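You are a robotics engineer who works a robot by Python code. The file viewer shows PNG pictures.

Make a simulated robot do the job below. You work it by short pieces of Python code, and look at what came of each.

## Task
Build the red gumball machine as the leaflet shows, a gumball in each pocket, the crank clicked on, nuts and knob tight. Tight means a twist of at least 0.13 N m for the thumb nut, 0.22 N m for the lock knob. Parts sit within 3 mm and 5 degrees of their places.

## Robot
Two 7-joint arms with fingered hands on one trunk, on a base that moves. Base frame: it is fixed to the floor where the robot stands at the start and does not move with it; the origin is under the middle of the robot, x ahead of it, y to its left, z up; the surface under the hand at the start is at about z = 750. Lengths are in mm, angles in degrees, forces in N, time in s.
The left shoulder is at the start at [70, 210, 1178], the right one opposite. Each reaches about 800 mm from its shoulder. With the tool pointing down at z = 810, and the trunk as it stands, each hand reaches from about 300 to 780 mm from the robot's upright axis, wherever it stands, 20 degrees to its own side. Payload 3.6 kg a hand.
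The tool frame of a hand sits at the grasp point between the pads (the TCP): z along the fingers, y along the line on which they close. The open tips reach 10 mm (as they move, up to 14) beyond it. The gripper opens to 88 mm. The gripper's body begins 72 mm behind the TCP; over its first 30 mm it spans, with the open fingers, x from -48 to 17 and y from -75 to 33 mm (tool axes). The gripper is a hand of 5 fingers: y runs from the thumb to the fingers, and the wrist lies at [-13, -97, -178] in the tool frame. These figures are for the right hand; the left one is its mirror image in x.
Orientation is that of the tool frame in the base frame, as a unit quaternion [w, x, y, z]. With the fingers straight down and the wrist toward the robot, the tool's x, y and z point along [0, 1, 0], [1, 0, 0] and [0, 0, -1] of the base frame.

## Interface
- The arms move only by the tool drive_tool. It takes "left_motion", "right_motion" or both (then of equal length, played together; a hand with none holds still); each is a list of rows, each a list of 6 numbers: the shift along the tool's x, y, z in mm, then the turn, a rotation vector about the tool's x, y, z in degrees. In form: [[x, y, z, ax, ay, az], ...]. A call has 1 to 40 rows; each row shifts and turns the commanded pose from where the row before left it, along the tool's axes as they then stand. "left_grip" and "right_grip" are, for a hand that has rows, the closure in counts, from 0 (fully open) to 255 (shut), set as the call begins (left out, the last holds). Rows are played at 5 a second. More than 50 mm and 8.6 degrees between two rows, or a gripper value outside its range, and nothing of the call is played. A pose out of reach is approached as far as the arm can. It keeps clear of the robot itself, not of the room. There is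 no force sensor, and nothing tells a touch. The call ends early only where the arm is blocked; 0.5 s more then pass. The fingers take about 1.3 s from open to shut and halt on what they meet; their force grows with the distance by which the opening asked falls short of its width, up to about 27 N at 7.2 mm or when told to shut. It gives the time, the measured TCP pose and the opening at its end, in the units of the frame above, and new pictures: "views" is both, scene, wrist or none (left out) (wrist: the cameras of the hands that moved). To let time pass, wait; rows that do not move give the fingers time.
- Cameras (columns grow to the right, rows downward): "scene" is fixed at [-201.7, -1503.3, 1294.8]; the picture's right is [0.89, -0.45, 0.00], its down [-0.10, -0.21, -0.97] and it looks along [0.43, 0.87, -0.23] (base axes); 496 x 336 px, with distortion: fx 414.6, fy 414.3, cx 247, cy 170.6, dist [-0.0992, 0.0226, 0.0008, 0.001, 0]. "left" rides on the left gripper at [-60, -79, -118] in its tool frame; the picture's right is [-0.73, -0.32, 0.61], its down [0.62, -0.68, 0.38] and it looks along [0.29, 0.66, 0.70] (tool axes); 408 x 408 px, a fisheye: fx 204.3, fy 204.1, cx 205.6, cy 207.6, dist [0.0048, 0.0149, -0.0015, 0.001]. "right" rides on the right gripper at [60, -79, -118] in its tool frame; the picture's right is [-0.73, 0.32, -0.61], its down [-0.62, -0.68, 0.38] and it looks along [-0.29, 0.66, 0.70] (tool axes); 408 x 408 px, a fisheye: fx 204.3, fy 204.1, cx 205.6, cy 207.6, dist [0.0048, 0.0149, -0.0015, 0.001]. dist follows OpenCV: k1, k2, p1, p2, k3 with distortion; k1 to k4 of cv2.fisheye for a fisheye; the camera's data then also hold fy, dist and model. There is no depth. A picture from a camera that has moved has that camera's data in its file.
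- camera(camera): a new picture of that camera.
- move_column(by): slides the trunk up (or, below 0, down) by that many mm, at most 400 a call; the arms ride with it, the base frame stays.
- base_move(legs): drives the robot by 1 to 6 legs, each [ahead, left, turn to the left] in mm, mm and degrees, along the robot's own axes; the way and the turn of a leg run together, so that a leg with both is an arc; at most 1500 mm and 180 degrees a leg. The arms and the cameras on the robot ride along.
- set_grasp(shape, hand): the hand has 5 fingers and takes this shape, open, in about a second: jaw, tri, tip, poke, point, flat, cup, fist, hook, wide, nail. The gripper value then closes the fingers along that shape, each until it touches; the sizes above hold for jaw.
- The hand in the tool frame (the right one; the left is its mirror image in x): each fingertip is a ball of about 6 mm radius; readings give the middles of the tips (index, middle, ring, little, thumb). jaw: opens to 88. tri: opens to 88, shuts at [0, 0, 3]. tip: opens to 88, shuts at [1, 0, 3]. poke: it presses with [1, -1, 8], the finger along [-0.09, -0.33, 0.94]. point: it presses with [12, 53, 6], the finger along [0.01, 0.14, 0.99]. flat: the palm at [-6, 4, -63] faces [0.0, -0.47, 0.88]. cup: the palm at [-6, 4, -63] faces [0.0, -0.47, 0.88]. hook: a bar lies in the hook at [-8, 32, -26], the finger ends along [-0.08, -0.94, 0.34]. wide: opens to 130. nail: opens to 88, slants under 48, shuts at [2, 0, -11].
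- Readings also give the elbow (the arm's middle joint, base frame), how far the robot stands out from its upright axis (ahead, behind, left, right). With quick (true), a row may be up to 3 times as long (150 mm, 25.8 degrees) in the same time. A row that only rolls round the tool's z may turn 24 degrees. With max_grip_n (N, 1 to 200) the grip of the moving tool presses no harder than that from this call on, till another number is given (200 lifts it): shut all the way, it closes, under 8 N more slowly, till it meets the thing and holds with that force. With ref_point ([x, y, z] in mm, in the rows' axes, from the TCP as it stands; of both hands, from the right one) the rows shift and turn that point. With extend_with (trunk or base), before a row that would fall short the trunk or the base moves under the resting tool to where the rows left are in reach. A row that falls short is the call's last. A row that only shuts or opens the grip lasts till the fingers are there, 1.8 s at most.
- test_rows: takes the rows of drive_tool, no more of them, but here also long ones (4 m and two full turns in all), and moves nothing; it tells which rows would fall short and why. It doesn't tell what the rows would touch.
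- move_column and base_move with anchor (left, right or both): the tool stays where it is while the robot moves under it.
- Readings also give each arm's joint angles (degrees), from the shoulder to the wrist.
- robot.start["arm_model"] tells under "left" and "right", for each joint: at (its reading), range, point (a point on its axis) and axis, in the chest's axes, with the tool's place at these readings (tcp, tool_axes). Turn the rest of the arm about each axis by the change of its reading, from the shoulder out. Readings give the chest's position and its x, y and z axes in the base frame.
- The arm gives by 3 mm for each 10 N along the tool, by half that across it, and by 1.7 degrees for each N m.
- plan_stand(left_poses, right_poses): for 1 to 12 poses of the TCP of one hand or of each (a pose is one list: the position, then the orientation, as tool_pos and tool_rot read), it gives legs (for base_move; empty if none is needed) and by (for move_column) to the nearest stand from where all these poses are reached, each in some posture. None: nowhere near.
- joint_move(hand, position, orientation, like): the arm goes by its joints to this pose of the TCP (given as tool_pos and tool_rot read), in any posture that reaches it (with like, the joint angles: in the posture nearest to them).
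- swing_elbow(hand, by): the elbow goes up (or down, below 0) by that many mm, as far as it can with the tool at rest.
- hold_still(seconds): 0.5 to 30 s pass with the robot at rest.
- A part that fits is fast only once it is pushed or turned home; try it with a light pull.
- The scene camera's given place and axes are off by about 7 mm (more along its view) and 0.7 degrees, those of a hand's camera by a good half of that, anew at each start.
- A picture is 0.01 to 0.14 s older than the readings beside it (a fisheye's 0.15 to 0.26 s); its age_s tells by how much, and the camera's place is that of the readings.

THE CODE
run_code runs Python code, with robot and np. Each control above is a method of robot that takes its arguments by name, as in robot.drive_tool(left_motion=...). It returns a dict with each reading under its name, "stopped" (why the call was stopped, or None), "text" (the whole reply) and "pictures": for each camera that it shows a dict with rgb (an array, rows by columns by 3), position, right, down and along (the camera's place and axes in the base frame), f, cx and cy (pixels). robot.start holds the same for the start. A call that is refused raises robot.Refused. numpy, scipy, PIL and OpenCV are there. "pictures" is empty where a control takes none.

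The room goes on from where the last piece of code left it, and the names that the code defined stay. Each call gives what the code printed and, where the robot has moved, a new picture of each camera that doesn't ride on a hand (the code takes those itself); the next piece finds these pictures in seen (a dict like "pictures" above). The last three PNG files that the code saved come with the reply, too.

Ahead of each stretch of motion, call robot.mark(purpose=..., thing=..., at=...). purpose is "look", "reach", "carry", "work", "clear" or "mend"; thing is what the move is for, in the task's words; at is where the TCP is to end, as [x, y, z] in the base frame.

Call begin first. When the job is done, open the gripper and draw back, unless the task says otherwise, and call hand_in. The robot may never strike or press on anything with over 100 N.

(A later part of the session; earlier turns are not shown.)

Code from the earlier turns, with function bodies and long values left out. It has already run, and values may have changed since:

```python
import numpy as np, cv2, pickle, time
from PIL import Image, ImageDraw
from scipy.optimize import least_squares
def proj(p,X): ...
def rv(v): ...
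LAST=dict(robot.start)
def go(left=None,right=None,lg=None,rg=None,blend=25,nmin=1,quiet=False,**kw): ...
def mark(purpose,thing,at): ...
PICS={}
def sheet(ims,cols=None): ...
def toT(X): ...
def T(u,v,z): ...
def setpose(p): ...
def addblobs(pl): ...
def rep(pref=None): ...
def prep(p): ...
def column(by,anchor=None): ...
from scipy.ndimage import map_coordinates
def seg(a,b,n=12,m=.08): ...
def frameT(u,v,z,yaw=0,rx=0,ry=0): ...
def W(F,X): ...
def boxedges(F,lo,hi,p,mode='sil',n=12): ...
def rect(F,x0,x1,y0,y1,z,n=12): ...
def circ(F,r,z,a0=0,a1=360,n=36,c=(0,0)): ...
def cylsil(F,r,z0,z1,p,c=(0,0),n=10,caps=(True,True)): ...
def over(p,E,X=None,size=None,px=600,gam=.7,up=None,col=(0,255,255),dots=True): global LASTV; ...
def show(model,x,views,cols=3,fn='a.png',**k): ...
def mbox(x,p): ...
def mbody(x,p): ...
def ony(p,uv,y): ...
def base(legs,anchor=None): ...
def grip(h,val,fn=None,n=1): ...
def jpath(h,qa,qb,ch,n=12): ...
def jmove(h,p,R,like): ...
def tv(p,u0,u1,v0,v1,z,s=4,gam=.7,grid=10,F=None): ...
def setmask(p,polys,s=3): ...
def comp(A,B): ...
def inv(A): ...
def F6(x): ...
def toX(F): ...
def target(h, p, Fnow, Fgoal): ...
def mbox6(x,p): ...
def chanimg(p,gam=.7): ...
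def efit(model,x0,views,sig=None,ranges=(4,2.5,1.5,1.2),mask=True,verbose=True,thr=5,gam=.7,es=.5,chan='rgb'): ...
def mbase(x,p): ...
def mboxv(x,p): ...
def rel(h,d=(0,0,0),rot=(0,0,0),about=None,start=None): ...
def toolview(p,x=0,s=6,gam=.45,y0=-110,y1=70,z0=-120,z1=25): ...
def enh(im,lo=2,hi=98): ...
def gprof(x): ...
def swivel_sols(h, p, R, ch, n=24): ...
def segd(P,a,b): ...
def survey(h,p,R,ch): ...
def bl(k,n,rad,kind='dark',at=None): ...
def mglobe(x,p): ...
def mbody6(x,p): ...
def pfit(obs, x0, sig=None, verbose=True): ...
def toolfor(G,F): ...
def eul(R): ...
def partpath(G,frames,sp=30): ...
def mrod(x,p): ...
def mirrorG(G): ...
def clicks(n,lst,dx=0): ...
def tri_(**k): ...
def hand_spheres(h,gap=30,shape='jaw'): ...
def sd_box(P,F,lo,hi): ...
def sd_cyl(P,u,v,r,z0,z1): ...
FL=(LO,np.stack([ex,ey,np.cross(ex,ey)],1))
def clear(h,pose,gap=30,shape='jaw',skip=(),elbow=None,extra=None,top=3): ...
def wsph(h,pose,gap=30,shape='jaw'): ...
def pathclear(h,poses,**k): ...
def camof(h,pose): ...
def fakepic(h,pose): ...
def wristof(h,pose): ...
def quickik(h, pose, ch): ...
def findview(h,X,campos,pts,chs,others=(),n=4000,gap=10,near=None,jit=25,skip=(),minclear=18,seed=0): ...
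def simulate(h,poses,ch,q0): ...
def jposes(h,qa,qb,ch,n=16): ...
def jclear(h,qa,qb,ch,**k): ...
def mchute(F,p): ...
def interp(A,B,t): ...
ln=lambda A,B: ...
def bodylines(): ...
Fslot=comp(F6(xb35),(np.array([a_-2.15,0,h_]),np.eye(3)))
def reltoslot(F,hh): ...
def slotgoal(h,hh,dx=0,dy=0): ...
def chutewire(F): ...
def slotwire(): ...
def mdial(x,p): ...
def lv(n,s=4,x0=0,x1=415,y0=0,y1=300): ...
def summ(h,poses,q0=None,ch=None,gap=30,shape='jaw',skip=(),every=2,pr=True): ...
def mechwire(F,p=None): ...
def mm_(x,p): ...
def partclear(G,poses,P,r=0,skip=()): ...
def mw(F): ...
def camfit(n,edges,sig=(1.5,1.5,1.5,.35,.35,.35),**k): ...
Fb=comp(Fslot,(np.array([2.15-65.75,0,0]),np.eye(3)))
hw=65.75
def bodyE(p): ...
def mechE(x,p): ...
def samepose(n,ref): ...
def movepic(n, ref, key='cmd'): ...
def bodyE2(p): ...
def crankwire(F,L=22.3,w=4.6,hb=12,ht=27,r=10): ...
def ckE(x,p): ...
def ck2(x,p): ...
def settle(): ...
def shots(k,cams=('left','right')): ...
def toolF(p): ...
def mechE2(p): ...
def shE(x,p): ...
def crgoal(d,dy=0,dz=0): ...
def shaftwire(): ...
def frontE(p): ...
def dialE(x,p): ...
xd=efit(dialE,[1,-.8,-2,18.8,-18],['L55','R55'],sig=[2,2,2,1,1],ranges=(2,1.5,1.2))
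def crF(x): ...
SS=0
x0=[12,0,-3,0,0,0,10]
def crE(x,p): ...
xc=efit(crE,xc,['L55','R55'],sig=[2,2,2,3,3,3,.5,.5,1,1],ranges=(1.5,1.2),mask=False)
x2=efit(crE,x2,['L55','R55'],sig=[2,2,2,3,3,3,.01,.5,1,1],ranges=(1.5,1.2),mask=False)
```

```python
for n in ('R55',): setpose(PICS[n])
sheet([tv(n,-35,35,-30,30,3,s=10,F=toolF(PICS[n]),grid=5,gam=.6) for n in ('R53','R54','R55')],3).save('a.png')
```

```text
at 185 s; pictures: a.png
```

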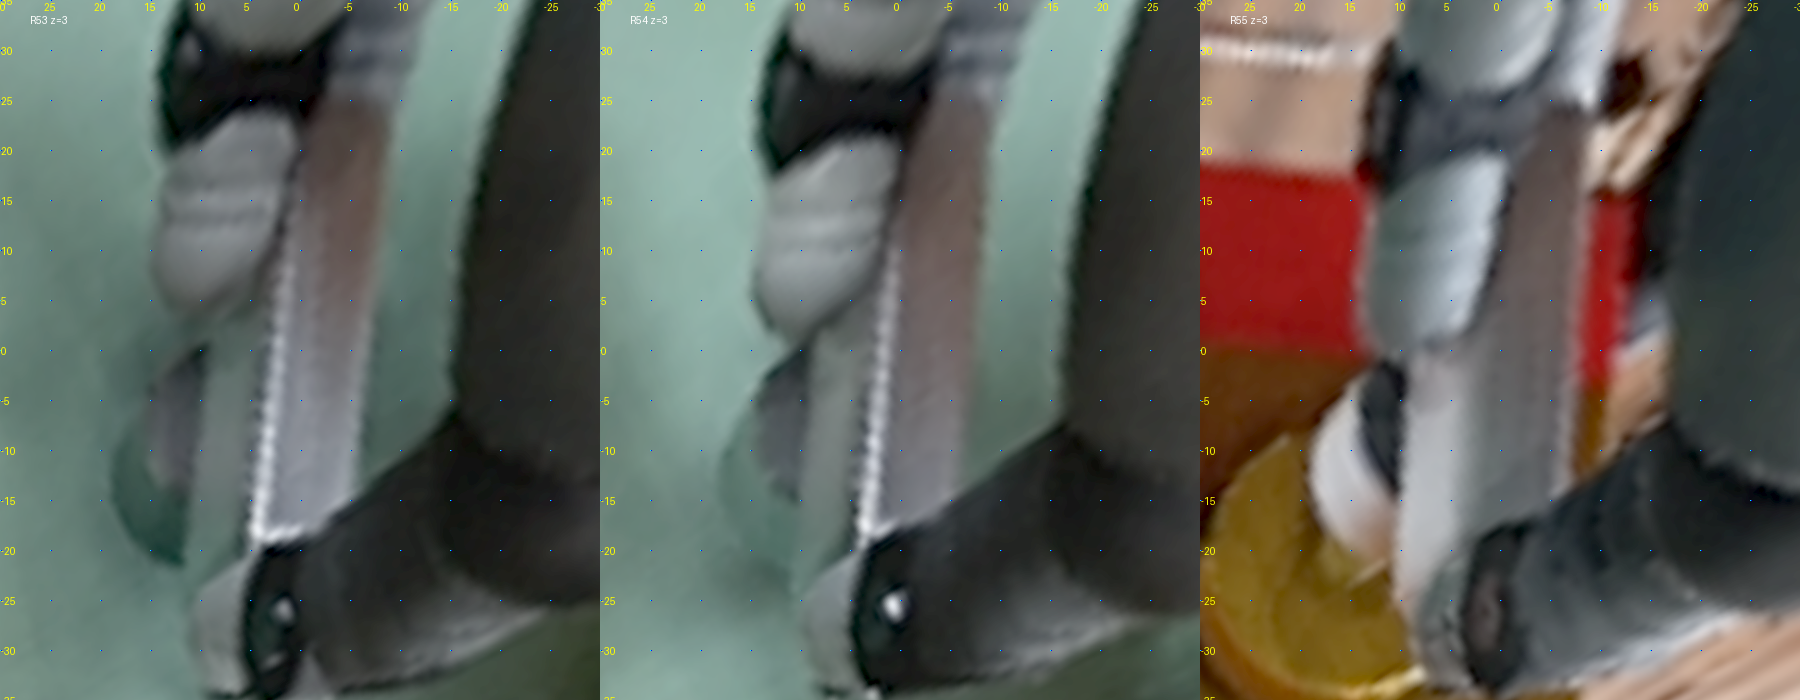

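```python
Fnow=crF(np.r_[xd[:3]+[10.2,-0.1,-0.6],[-1.2,4,1.8]])
cg=lambda d:target('right',PICS['R55'],Fnow,crgoal(xd[0]+d,xd[1],xd[2]))
mark('carry','crank',cg(1.5)[0])
go(right=[cg(1.5)+(5,)])
shots(56); print(LAST['right_fingertips'])
xd2=efit(dialE,xd,['L56','R56'],sig=[2,2,2,.01,.01],ranges=(2,1.5,1.2))
xc=efit(crE,np.r_[xd2[:3]+[1.5,0,0],0,0,0,11.2,5.5,25.4,11.9],['L56','R56'],sig=[2,2,2,2,2,2,.01,.01,.01,.01],ranges=(2,1.5,1.2),mask=False)
print('hub relative to shaft tip',xc[:3]-xd2[:3],'rot',xc[3:6])
sheet([over(n,dialE(xd2,PICS[n])+crE(xc,PICS[n]),X=crgoal(5)[0],px=900,size=75,gam=.6) for n in ('L56','R56')]).save('a.png')
```

```text
right T [508.6 -17.4 853.2] errT [ 1.7  0.  -1. ] rerr [-0.1  0.2  0.1] gap 31.4 
   q [30.5, 23.8, -89.6, 100.8, -71.3, -44.0, 10.9] elbowT [ 282.5 -402.2  944. ]
t 186.3 chestT [  67.5  -92.4 1194. ] stopped None
[[5.9, 8.5, 1.1], [-5.7, 31.3, 2.5], [-20.4, -4.0, -54.7], [-30.4, -4.2, -59.0], [0.1, -23.7, 1.9]]
x [  0.2  -0.4  -1.4  19.1 -18.4] 
 sd [0.3 0.2 0.1 0.  0. ] 
 {'L56': (40, 0.29), 'R56': (31, 0.11)}
x [ 1.9 -0.1 -1.8  0.1  1.2 -0.8 11.2  5.5 25.4 11.9] 
 sd [0.1 0.2 0.2 0.6 0.6 0.4 0.  0.  0.  0. ] 
 {'L56': (57, 0.2), 'R56': (40, 0.15)}
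hub relative to shaft tip [ 1.7  0.4 -0.4] rot [ 0.1  1.2 -0.8]
at 187 s; pictures: scene, a.png
```

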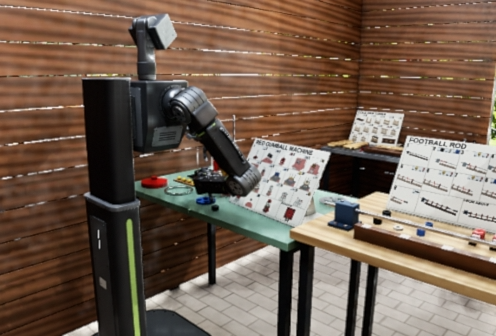

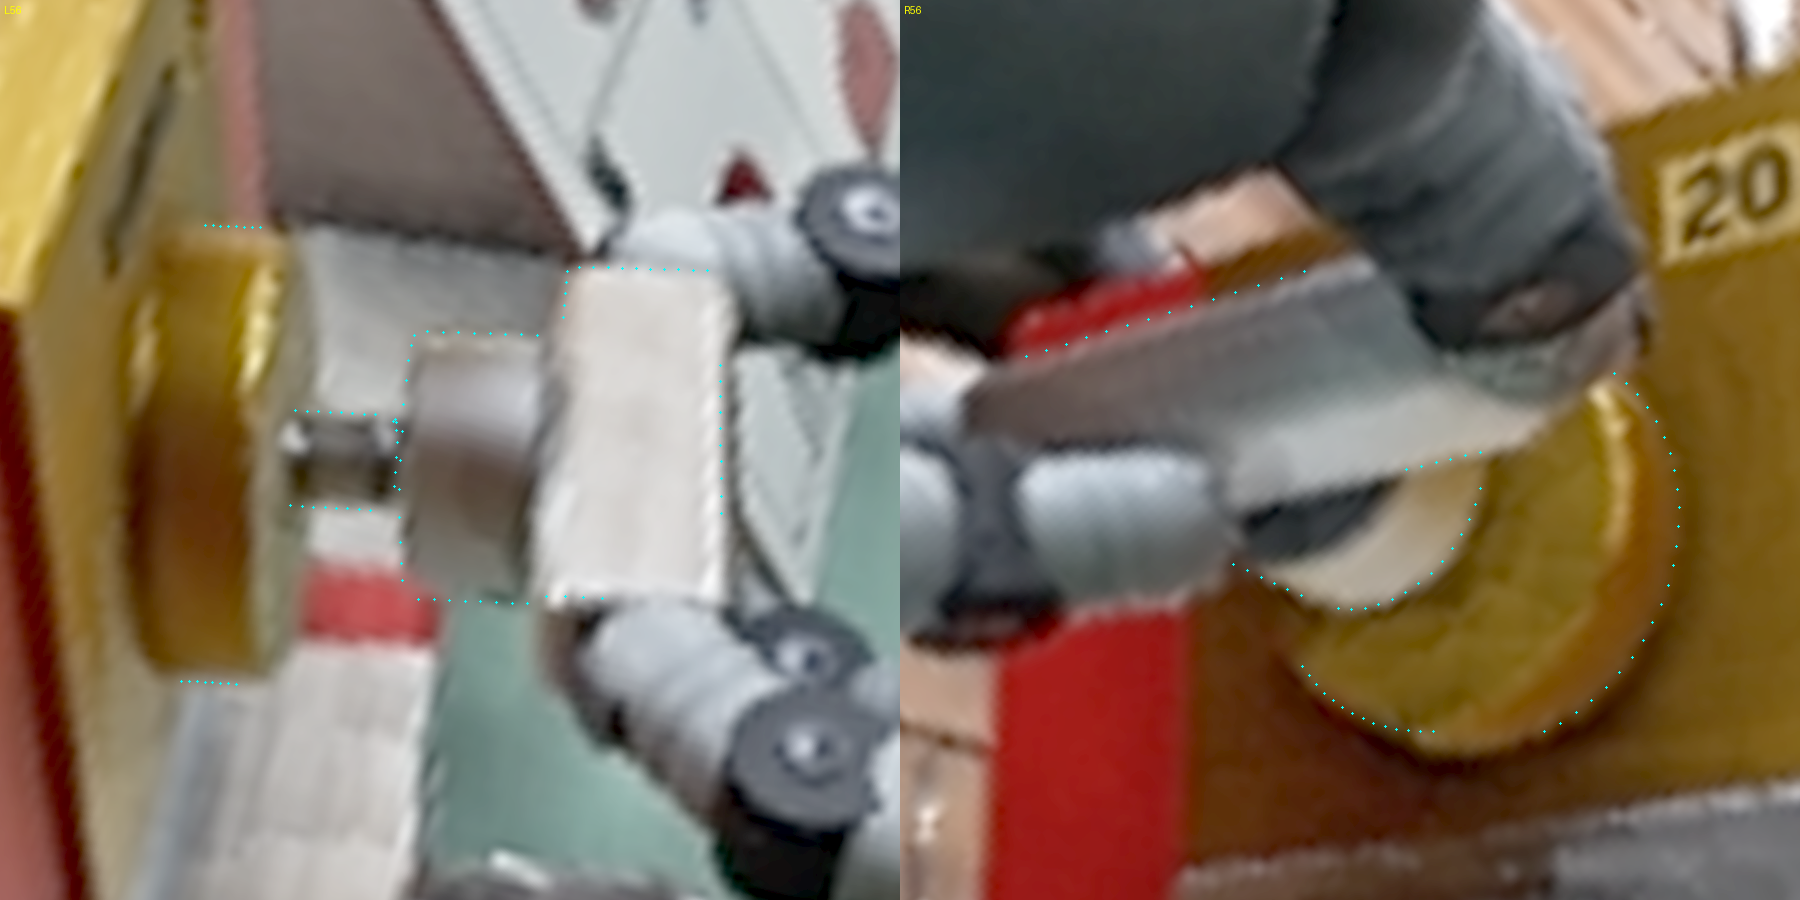

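```python
ax=toT(-Fslot[1][:,0])
t=rel('right',ax*9+[0,0.3,0.4])
mark('work','crank',t[0])
go(right=[t+(3,)])
shots(57); print(LAST['right_fingertips'])
sheet([over(n,dialE(xd2,PICS[n]),X=crgoal(0)[0],px=900,size=s,gam=.6) for n,s in (('L57',90),('R57',120))]).save('a.png')
```

```text
right T [516.6 -17.1 854.4] errT [ 0.7 -0.4 -0.2] rerr [-0.2  0.2  0. ] gap 31.8 
   q [31.3, 23.5, -89.0, 99.8, -70.9, -43.0, 11.6] elbowT [ 285.1 -400.7  943.4]
t 188.4 chestT [  67.3  -92.2 1194. ] stopped None
[[6.6, 9.4, 1.0], [-8.8, 30.3, 2.9], [-20.4, -4.0, -54.7], [-30.4, -4.2, -59.0], [1.8, -22.7, 1.7]]
at 189 s; pictures: scene, a.png
```

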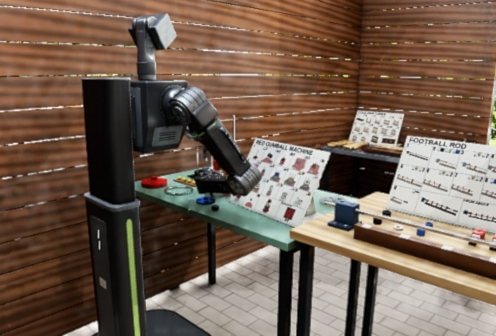

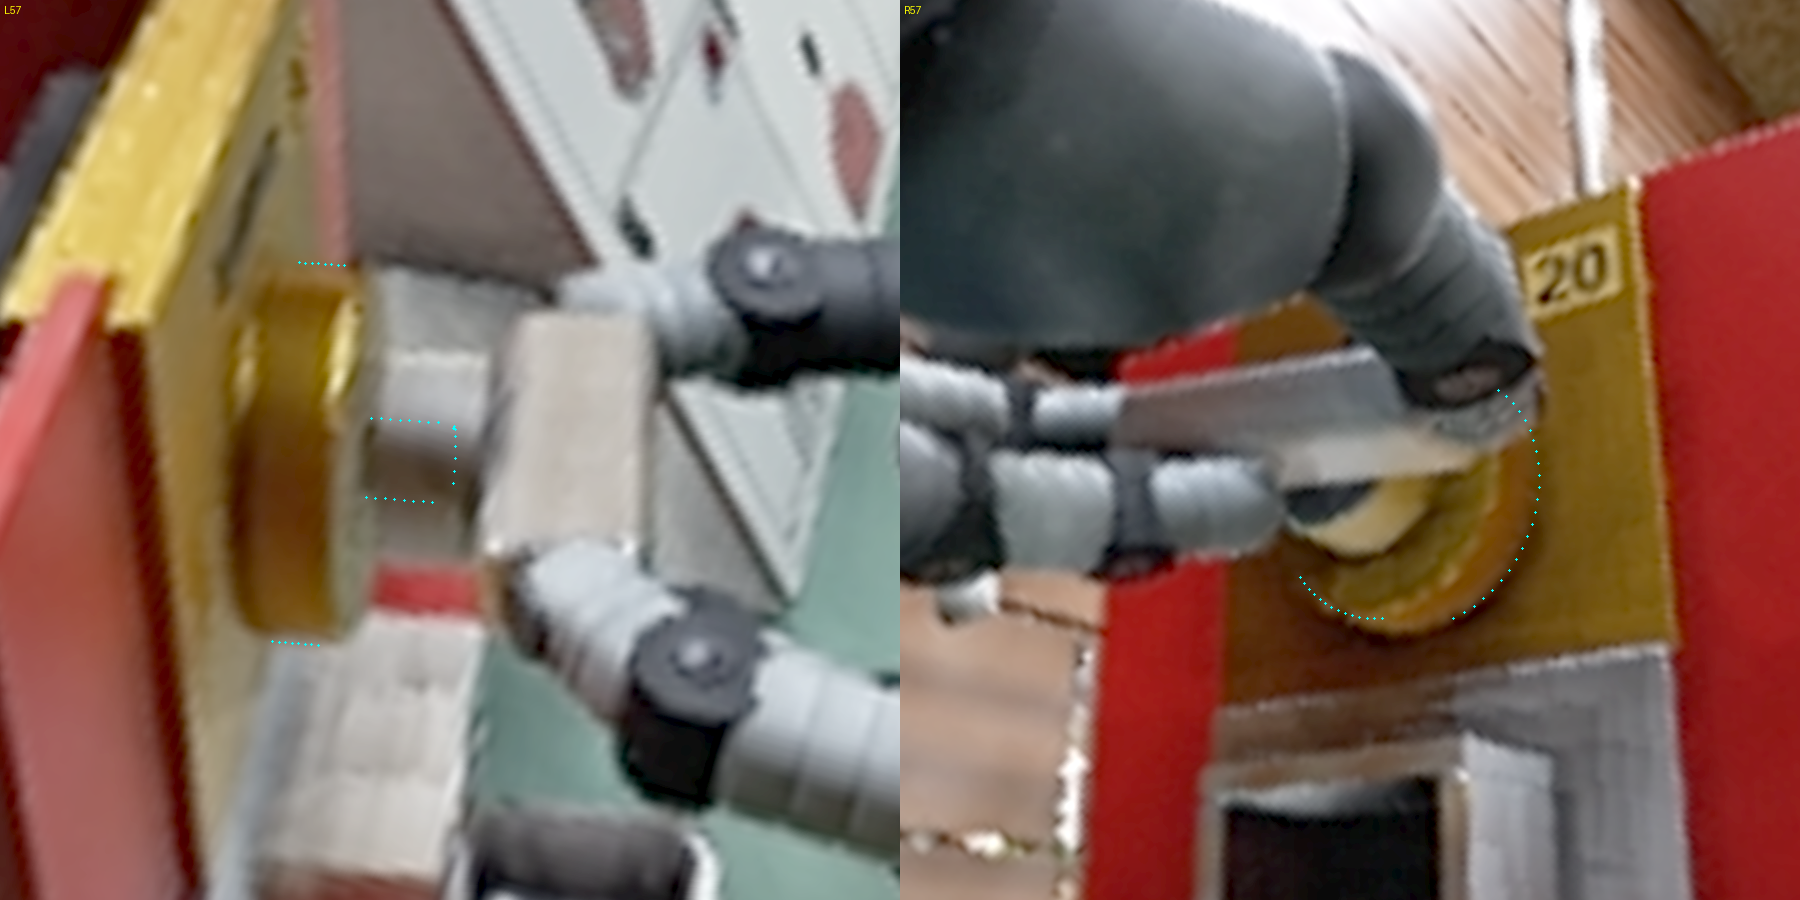

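```python
def diffim(a,b,X,size,px=600):
    A=PICS[a]; B=dict(A); B['rgb']=PICS[b]['rgb']; B['name']=b
    ia=np.array(over(A,[],X=X,px=px,size=size,gam=.6)).astype(float); ib=np.array(over(B,[],X=X,px=px,size=size,gam=.6)).astype(float)
    ga,gb=ia.mean(2),ib.mean(2)
    return [Image.fromarray(ia.astype(np.uint8)),Image.fromarray(ib.astype(np.uint8)),Image.fromarray(np.stack([ga,gb,gb],-1).astype(np.uint8))]
t=rel('right',ax*5)
mark('work','crank',t[0])
go(right=[t+(2.5,)])
shots(58); print(LAST['right_fingertips'])
sheet(diffim('L57','L58',crgoal(0)[0],80)+diffim('L56','L58',crgoal(-50)[0]-[0,0,30],230),3).save('a.png')
```

```text
right T [519.9 -16.8 853.9] errT [-1.  -0.3 -0.7] rerr [-0.2  0.2  0. ] gap 30.2 
   q [31.5, 23.2, -88.8, 99.0, -71.0, -42.6, 12.0] elbowT [ 286.8 -399.4  945.4]
t 189.8 chestT [  66.7  -93.8 1195.4] stopped None
[[5.0, 7.8, -0.1], [-10.1, 30.5, 3.0], [-20.4, -4.0, -54.7], [-30.4, -4.2, -59.0], [-0.2, -21.9, 1.3]]
at 190 s; pictures: scene, a.png
```

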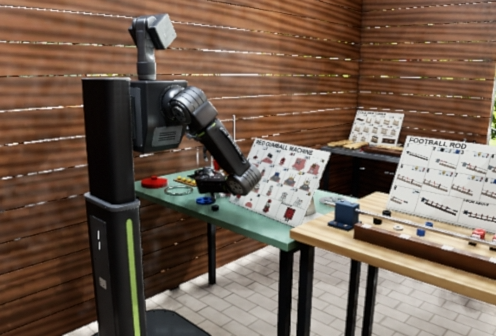

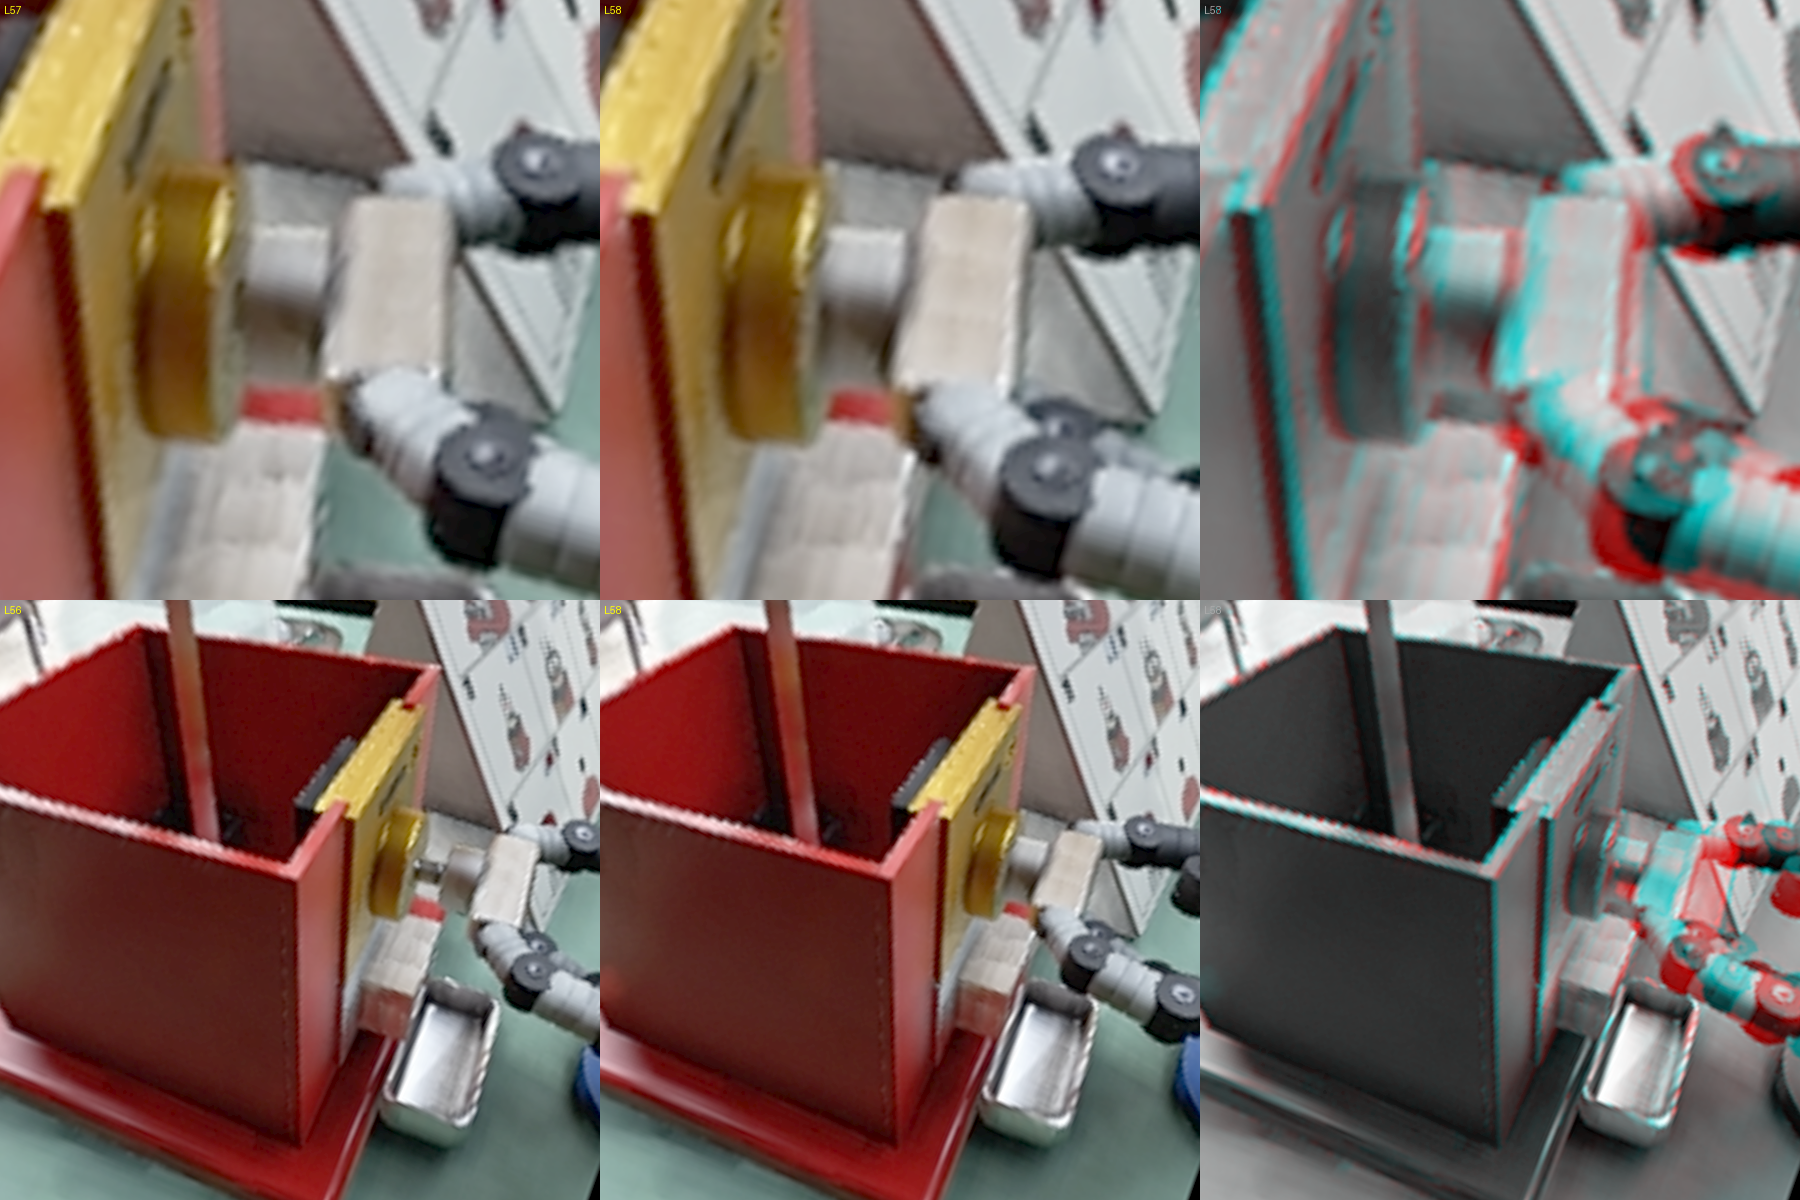

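```python
t=rel('right',-ax*6.5)
mark('work','crank',t[0])
go(right=[t+(2.5,)])
shots(59); print(LAST['right_fingertips'])
sheet(diffim('L58','L59',crgoal(0)[0],80)+diffim('L56','L59',crgoal(-50)[0]-[0,0,30],230),3).save('a.png')
```

```text
right T [516.  -18.  854.2] errT [ 1.6 -1.2 -0.4] rerr [-0.1  0.4 -0. ] gap 28.8 
   q [30.9, 23.5, -88.9, 99.8, -71.1, -43.1, 11.4] elbowT [ 285.7 -399.5  941.2]
t 191.6 chestT [  67.1  -93.7 1193.9] stopped None
[[5.7, 8.8, 1.5], [-7.5, 31.3, 2.2], [-20.4, -4.0, -54.7], [-30.4, -4.2, -59.0], [-3.6, -23.9, 1.3]]
at 192 s; pictures: scene, a.png
```

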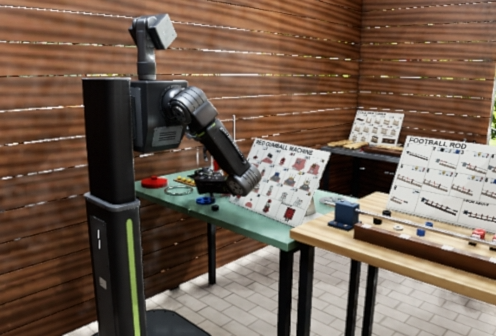

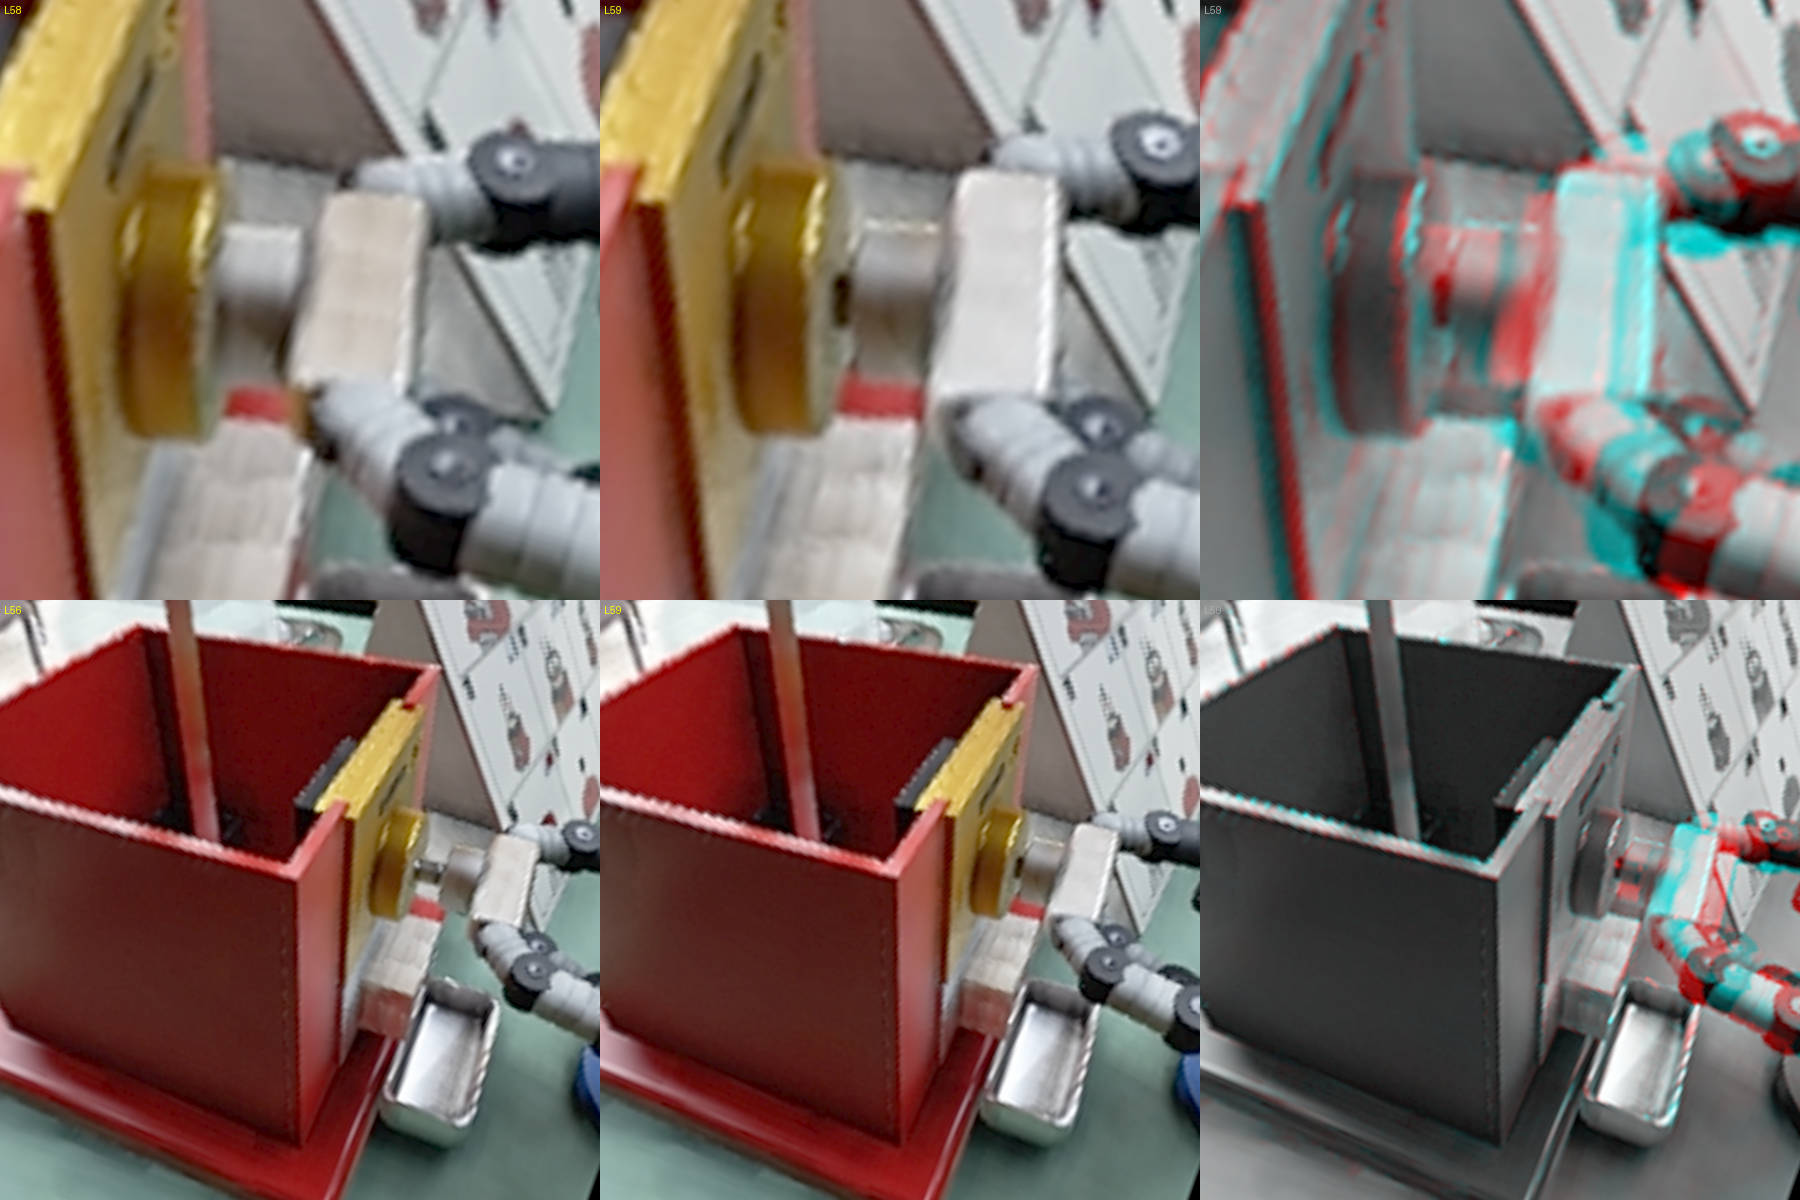

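```python
import cv2
def flow(a,b,X,rad=7):
    A=PICS[a]; ia=cv2.GaussianBlur(A['rgb'].astype(np.float32),(0,0),.8); ib=cv2.GaussianBlur(PICS[b]['rgb'].astype(np.float32),(0,0),.8)
    q=proj(A,np.array(X)[None])[0]; g=np.mgrid[-rad:rad+1,-rad:rad+1]
    S=lambda im,d:np.stack([map_coordinates(im[...,c],[g[0]+q[1]+d[1],g[1]+q[0]+d[0]],order=1) for c in range(3)])
    a0=S(ia,(0,0)); s=least_squares(lambda d:(S(ib,d[:2])*d[2]-a0).ravel(),[0.01,0.01,1],diff_step=None)
    J=np.stack([(proj(A,(np.array(X)+e)[None])[0]-q) for e in (T(1,0,0),T(0,0,1))],1)
    return s.x[:2],np.linalg.solve(J,s.x[:2])
pts={'top FL':W(Fb,(hw,-hw,0)),'top FR':W(Fb,(hw,hw,0)),'top BL':W(Fb,(-hw,-hw,0)),'top BR':W(Fb,(-hw,hw,0)),'bot FL':W(Fb,(hw,-hw,-122.5)),'bot BL':W(Fb,(-hw,-hw,-122.5)),'tray':W(Fb,(115,-33,-128)),'base FL':W(Fb,(84,-84,-140)),'nut':T(602.5,133.2,763),'leaf':W(FL,(10,160,0)),'plate':W(Fslot,(5.6,-36,0))}
for b in ('L57','L58','L59'):
    print(b,' '.join('%s %s;'%(k,flow('L56',b,X)[1]) for k,X in pts.items()))
```

```text
L57 top FL [0.  0.1]; top FR [-0. -0.]; top BL [ 0. -0.]; top BR [-0. -0.]; bot FL [0.  0.1]; bot BL [-0. -0.]; tray [0.1 0. ]; base FL [-0.   0.1]; nut [-0.2  0.7]; leaf [ 0. -0.]; plate [-0.1  0.2];
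L58 top FL [0.9 0. ]; top FR [0.5 0.1]; top BL [0.1 0. ]; top BR [ 0.1 -0. ]; bot FL [ 0.7 -0.1]; bot BL [ 0.8 -1.1]; tray [ 0.1 -0.3]; base FL [-0. -0.]; nut [ 0.2 -0.4]; leaf [ 0.3 -0.4]; plate [ 0.7 -0.2];
L59 top FL [0.  0.4]; top FR [0. 0.]; top BL [-0. -0.]; top BR [0.1 0.1]; bot FL [-0.  0.]; bot BL [-0. -0.]; tray [-0.1  0.1]; base FL [-0.1  0.1]; nut [-0.8  1.7]; leaf [-0.1 -0. ]; plate [-0.1  0.5];
at 192 s; pictures: none, as the robot has not moved
```

```python
for k,d0,rz in ((57,-8,-4),(58,-10,0),(59,-7.5,5)):
    vs=['L%d'%k,'R%d'%k]
    xd2=efit(lambda x,p:dialE(x,p)[2:4] if p['cam']=='left' else dialE(x,p),[0.2-(k==58)*.8,-.4,-1.4,19.1,-18.4],vs,sig=[.3,2,2,.01,.01],ranges=(2,1.5,1.2),verbose=False)
    xc=efit(crE,np.r_[xd2[:3]+[d0,0,0],0,0,rz,11.2,5.5,25.4,11.9],vs,sig=[2,.5,.5,2,2,6,.01,.01,.01,.01],ranges=(2.5,1.5,1.2),mask=False,verbose=False)
    print(k,xd2[:3],'hub relative to shaft tip',xc[:3]-xd2[:3],'rot',xc[3:6])
    globals()['im%d'%k]=[over(n,crE(xc,PICS[n]),X=crgoal(0)[0],px=600,size=75,gam=.6) for n in vs]
sheet([im57[0],im58[0],im59[0],im57[1],im58[1],im59[1]],3).save('a.png')
```

```text
57 [ 0.2 -1.4 -1.6] hub relative to shaft tip [-6.4  0.1  0.4] rot [ 0.5  1.6 -6.2]
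58 [-0.6  0.2 -1.6] hub relative to shaft tip [-9.2 -1.2  0.6] rot [-0.4  2.3 -5. ]
59 [ 0.3 -0.2 -1.8] hub relative to shaft tip [-5.5 -0.4  1.1] rot [-0.4  0.7  4.3]
at 192 s; pictures: a.png
```

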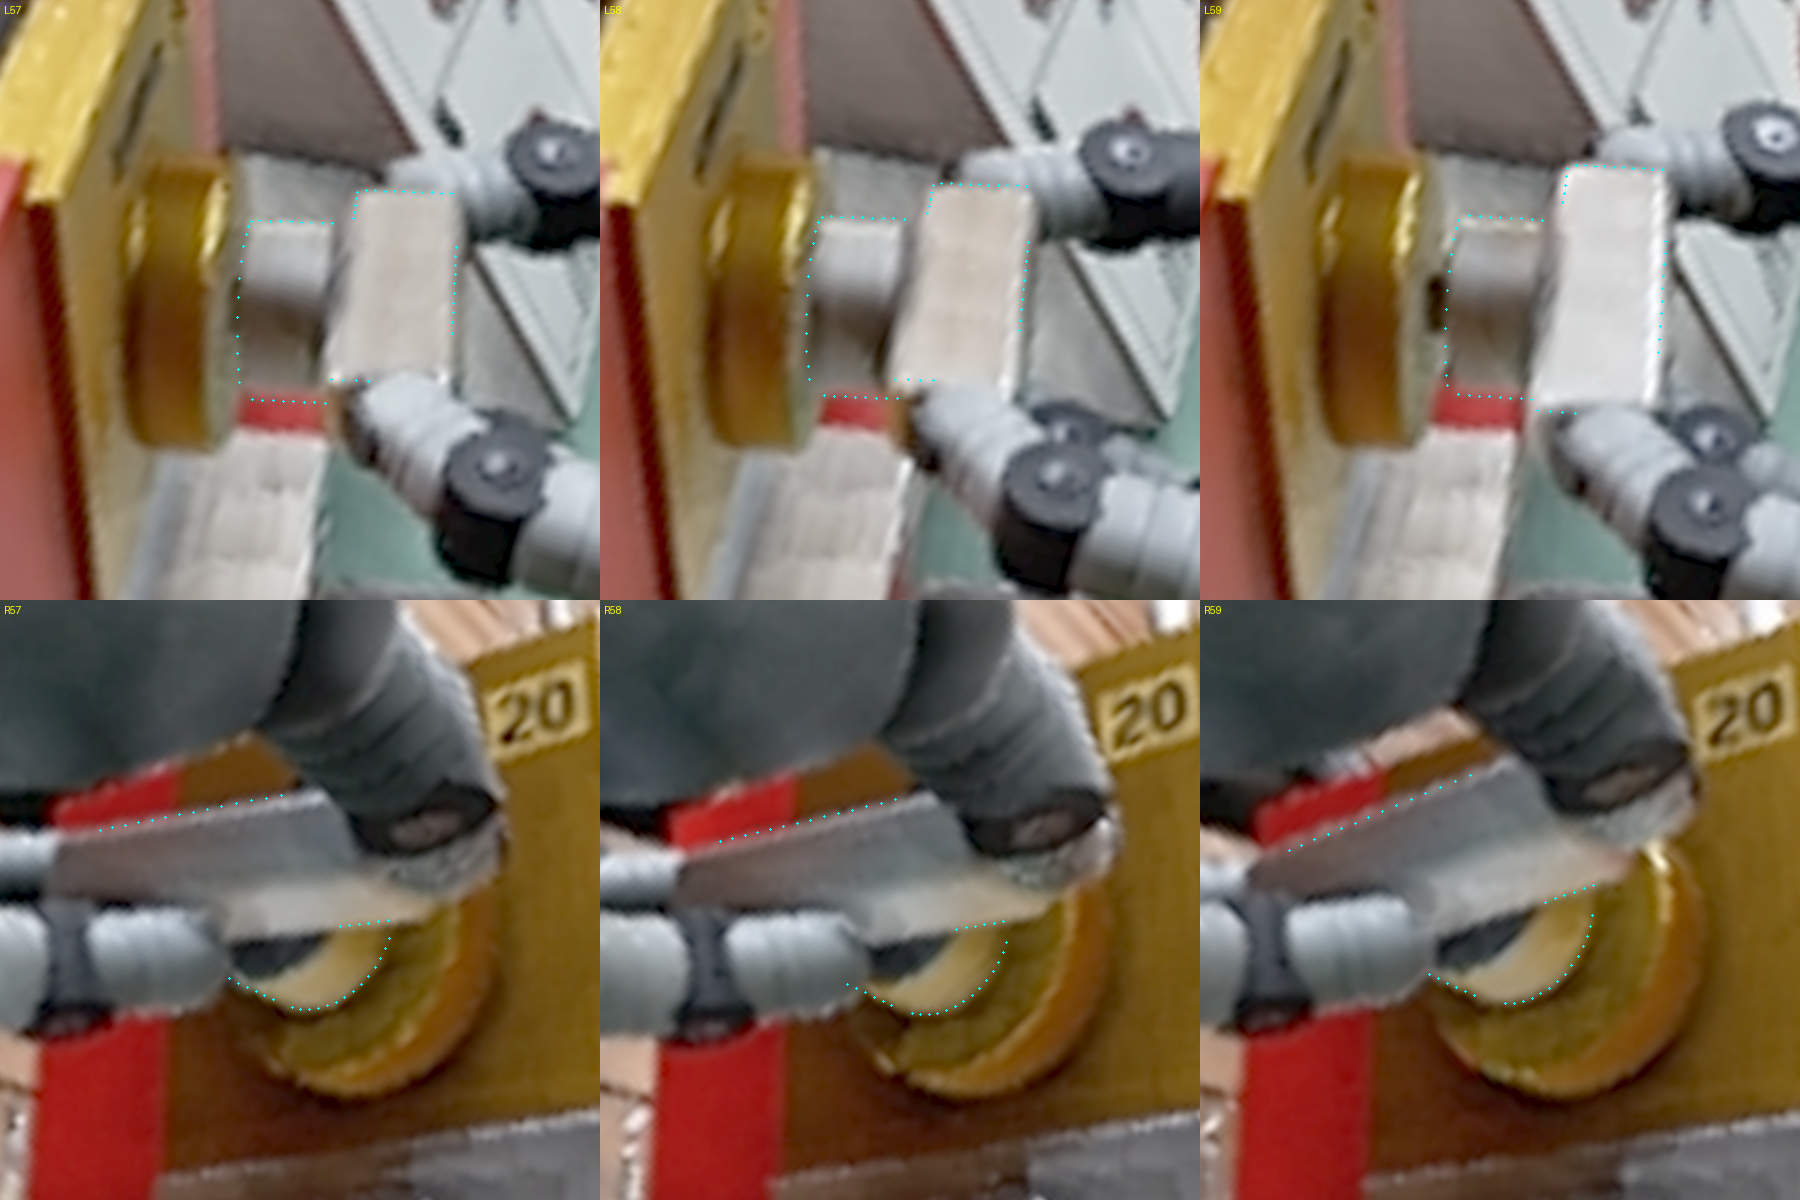

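```python
t=rel('right',-ax*6.5)
mark('mend','crank',t[0])
go(right=[t+(3.5,)],rg=255,max_grip_n=15)
shots(60); print(LAST['right_fingertips'])
def crfit(k,d0,rz,du=0):
    vs=['L%d'%k,'R%d'%k]
    xd2=efit(lambda x,p:dialE(x,p)[2:4] if (p['cam']=='left' and d0<0) else dialE(x,p),[0.2+du,-.4,-1.4,19.1,-18.4],vs,sig=[.3,2,2,.01,.01],ranges=(2,1.5,1.2),verbose=False)
    xc=efit(crE,np.r_[xd2[:3]+[d0,0,0],0,0,rz,11.2,5.5,25.4,11.9],vs,sig=[2,1.5,1.5,2,2,6,.01,.01,.01,.01],ranges=(2.5,1.5,1.2),mask=False,verbose=False)
    print(k,xd2[:3],'hub relative to shaft tip',xc[:3]-xd2[:3],'rot',xc[3:6])
    sheet([over(n,crE(xc,PICS[n])+dialE(xd2,PICS[n]),X=crgoal(0)[0],px=800,size=75,gam=.6) for n in vs]).save('a.png'); return xd2,xc
xd2,xc=crfit(60,1.5,0)
```

```text
right T [508.7 -17.2 853.8] errT [ 0.8 -0.2 -0.8] rerr [-0.2  0.1  0.1] gap 34.6 
   q [31.2, 23.7, -90.1, 100.6, -70.9, -44.3, 11.1] elbowT [ 283.4 -400.1  944.1]
t 193.2 chestT [  66.9  -93.7 1194. ] stopped None
[[6.1, 10.8, 0.3], [-6.3, 28.9, 3.0], [-20.4, -4.0, -54.7], [-30.4, -4.2, -59.0], [0.5, -25.0, 3.8]]
60 [ 0.1 -0.1 -1. ] hub relative to shaft tip [ 0.1  0.7 -0. ] rot [-0.3  3.3 -3. ]
at 194 s; pictures: scene, a.png
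```

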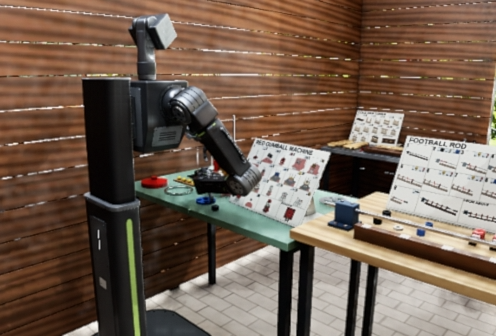

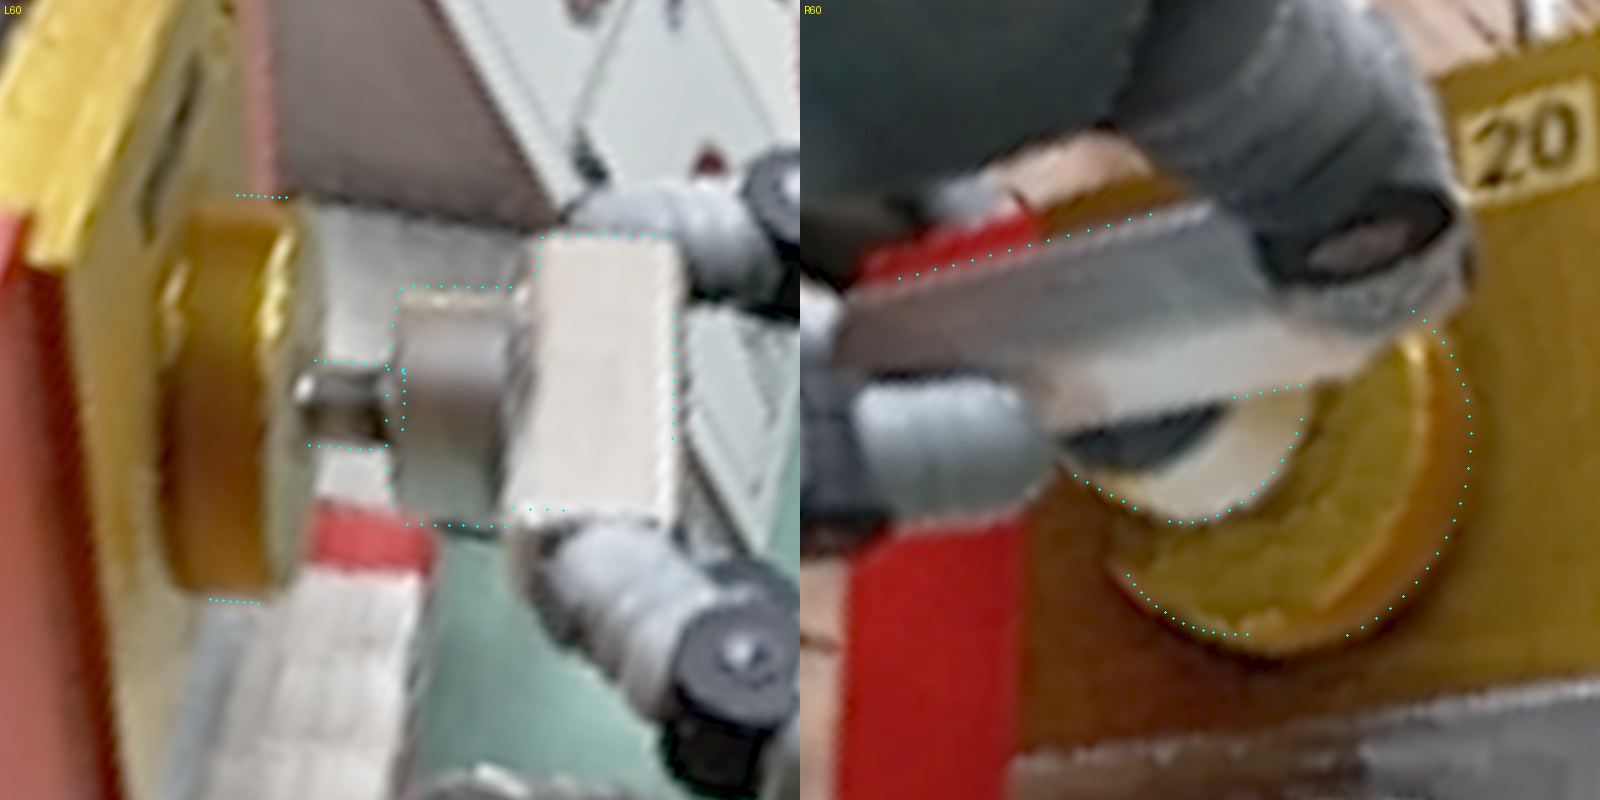

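```python
Fnow=crF(np.r_[xd2[:3]+[0.1,0.2,0],[0,1.5,-2.2]])
cg=lambda d:target('right',PICS['R60'],Fnow,crgoal(xd2[0]+d,xd2[1],xd2[2]))
mark('work','crank',cg(-9)[0])
go(right=[cg(-9)+(3,)])
shots(61); print(LAST['right_fingertips'])
xd3,xc=crfit(61,-8.5,0)
```

```text
right T [518.1 -17.1 853.8] errT [ 1.  -0.5 -0.3] rerr [-0.1 -0.   0.4] gap 34.7 
   q [32.2, 23.3, -90.1, 99.1, -70.8, -43.5, 9.6] elbowT [ 291.2 -400.9  943.7]
t 195.2 chestT [  66.6  -93.4 1194. ] stopped None
[[6.1, 10.8, 0.3], [-8.2, 28.9, 2.6], [-20.4, -4.0, -54.7], [-30.4, -4.2, -59.0], [1.2, -25.2, 2.9]]
61 [ 0.2  0.9 -2.2] hub relative to shaft tip [-8.7 -1.2  1. ] rot [ 1.1  1.2 -1.5]
at 196 s; pictures: scene, a.png
```

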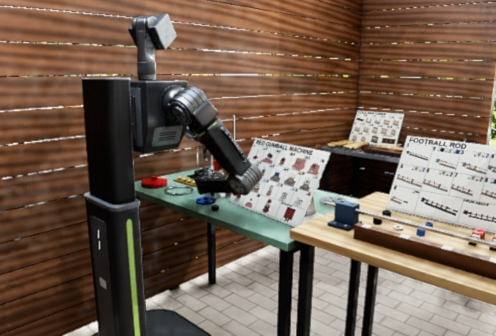

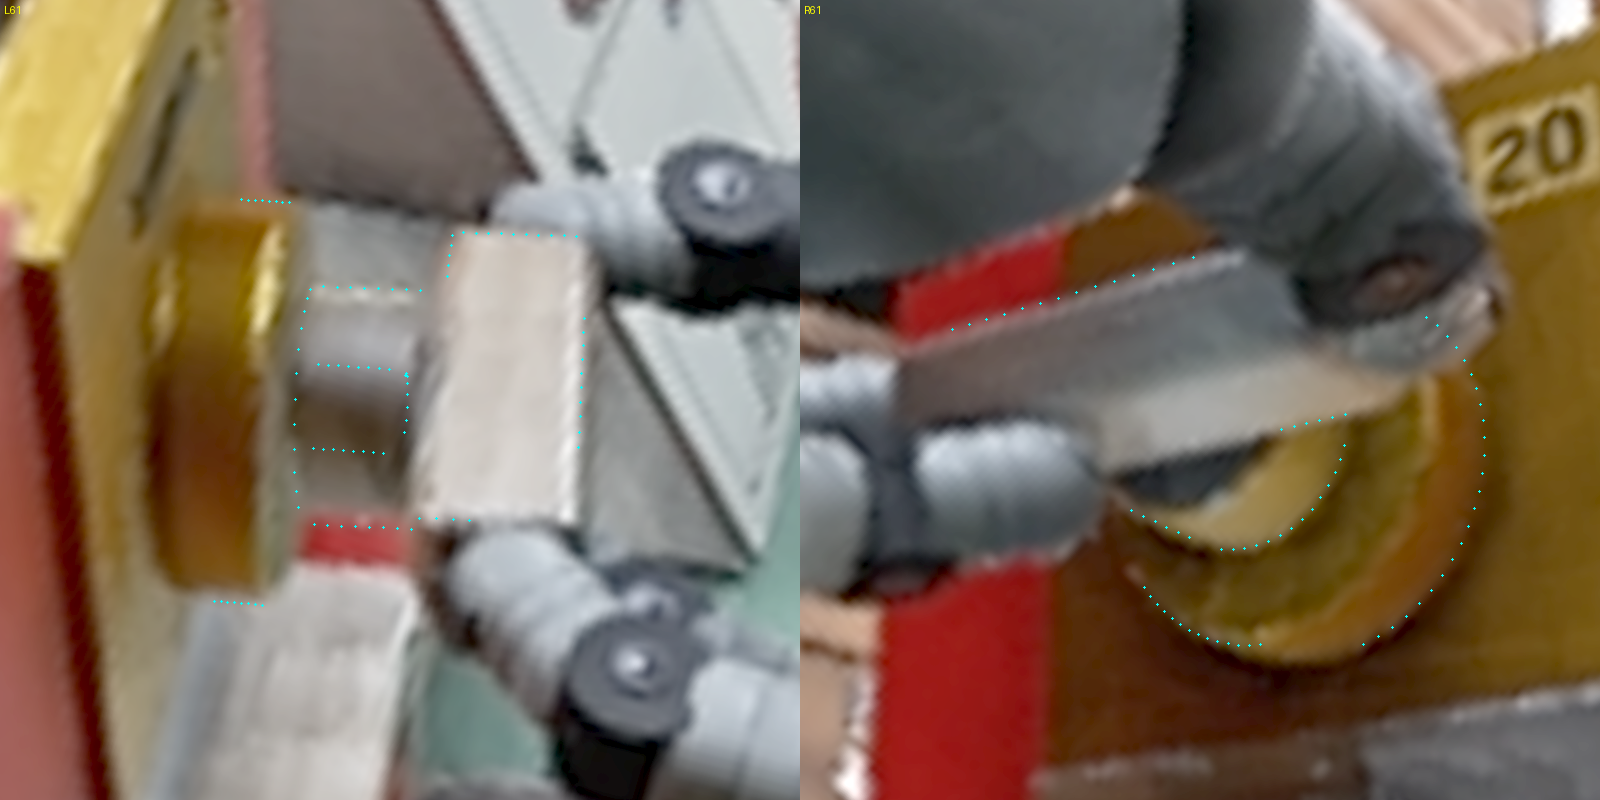

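```python
def bodymove(b,a='L56'): print(b,' '.join('%s %s;'%(k,flow(a,b,X)[1]) for k,X in pts.items() if k!='nut'))
bodymove('L61')
t=rel('right',ax*5)
mark('work','crank',t[0])
go(right=[t+(2.5,)])
shots(62); print(LAST['right_fingertips']); bodymove('L62')
sheet(diffim('L61','L62',crgoal(0)[0],80)+diffim('L56','L62',crgoal(-50)[0]-[0,0,30],230),3).save('a.png')
```

```text
L61 top FL [0.1 0.6]; top FR [0.1 0.1]; top BL [-0. -0.]; top BR [0.2 0.1]; bot FL [0.  0.8]; bot BL [ 0. -0.]; tray [ 0.  -0.1]; base FL [-0.1  0.4]; leaf [-0.1 -0. ]; plate [0.2 0.1];
right T [519.7 -14.9 853.9] errT [-2.4  1.5 -0.2] rerr [-0.2  0.1  0.3] gap 34.5 
   q [32.3, 23.0, -89.9, 98.6, -70.8, -43.1, 10.0] elbowT [ 292.4 -397.7  945.1]
t 196.5 chestT [  66.2  -92.7 1193.8] stopped None
[[6.1, 9.9, 0.8], [-6.9, 29.3, 2.9], [-20.4, -4.0, -54.7], [-30.4, -4.2, -59.0], [0.4, -24.5, 3.1]]
L62 top FL [0.7 0.3]; top FR [0.5 0.1]; top BL [-0. -0.]; top BR [ 0.6 -0.1]; bot FL [-0.   0.1]; bot BL [ 0.5 -0.5]; tray [ 0.4 -0.3]; base FL [0.  0.1]; leaf [ 0.5 -0.5]; plate [1.  0.1];
at 197 s; pictures: scene, a.png
```

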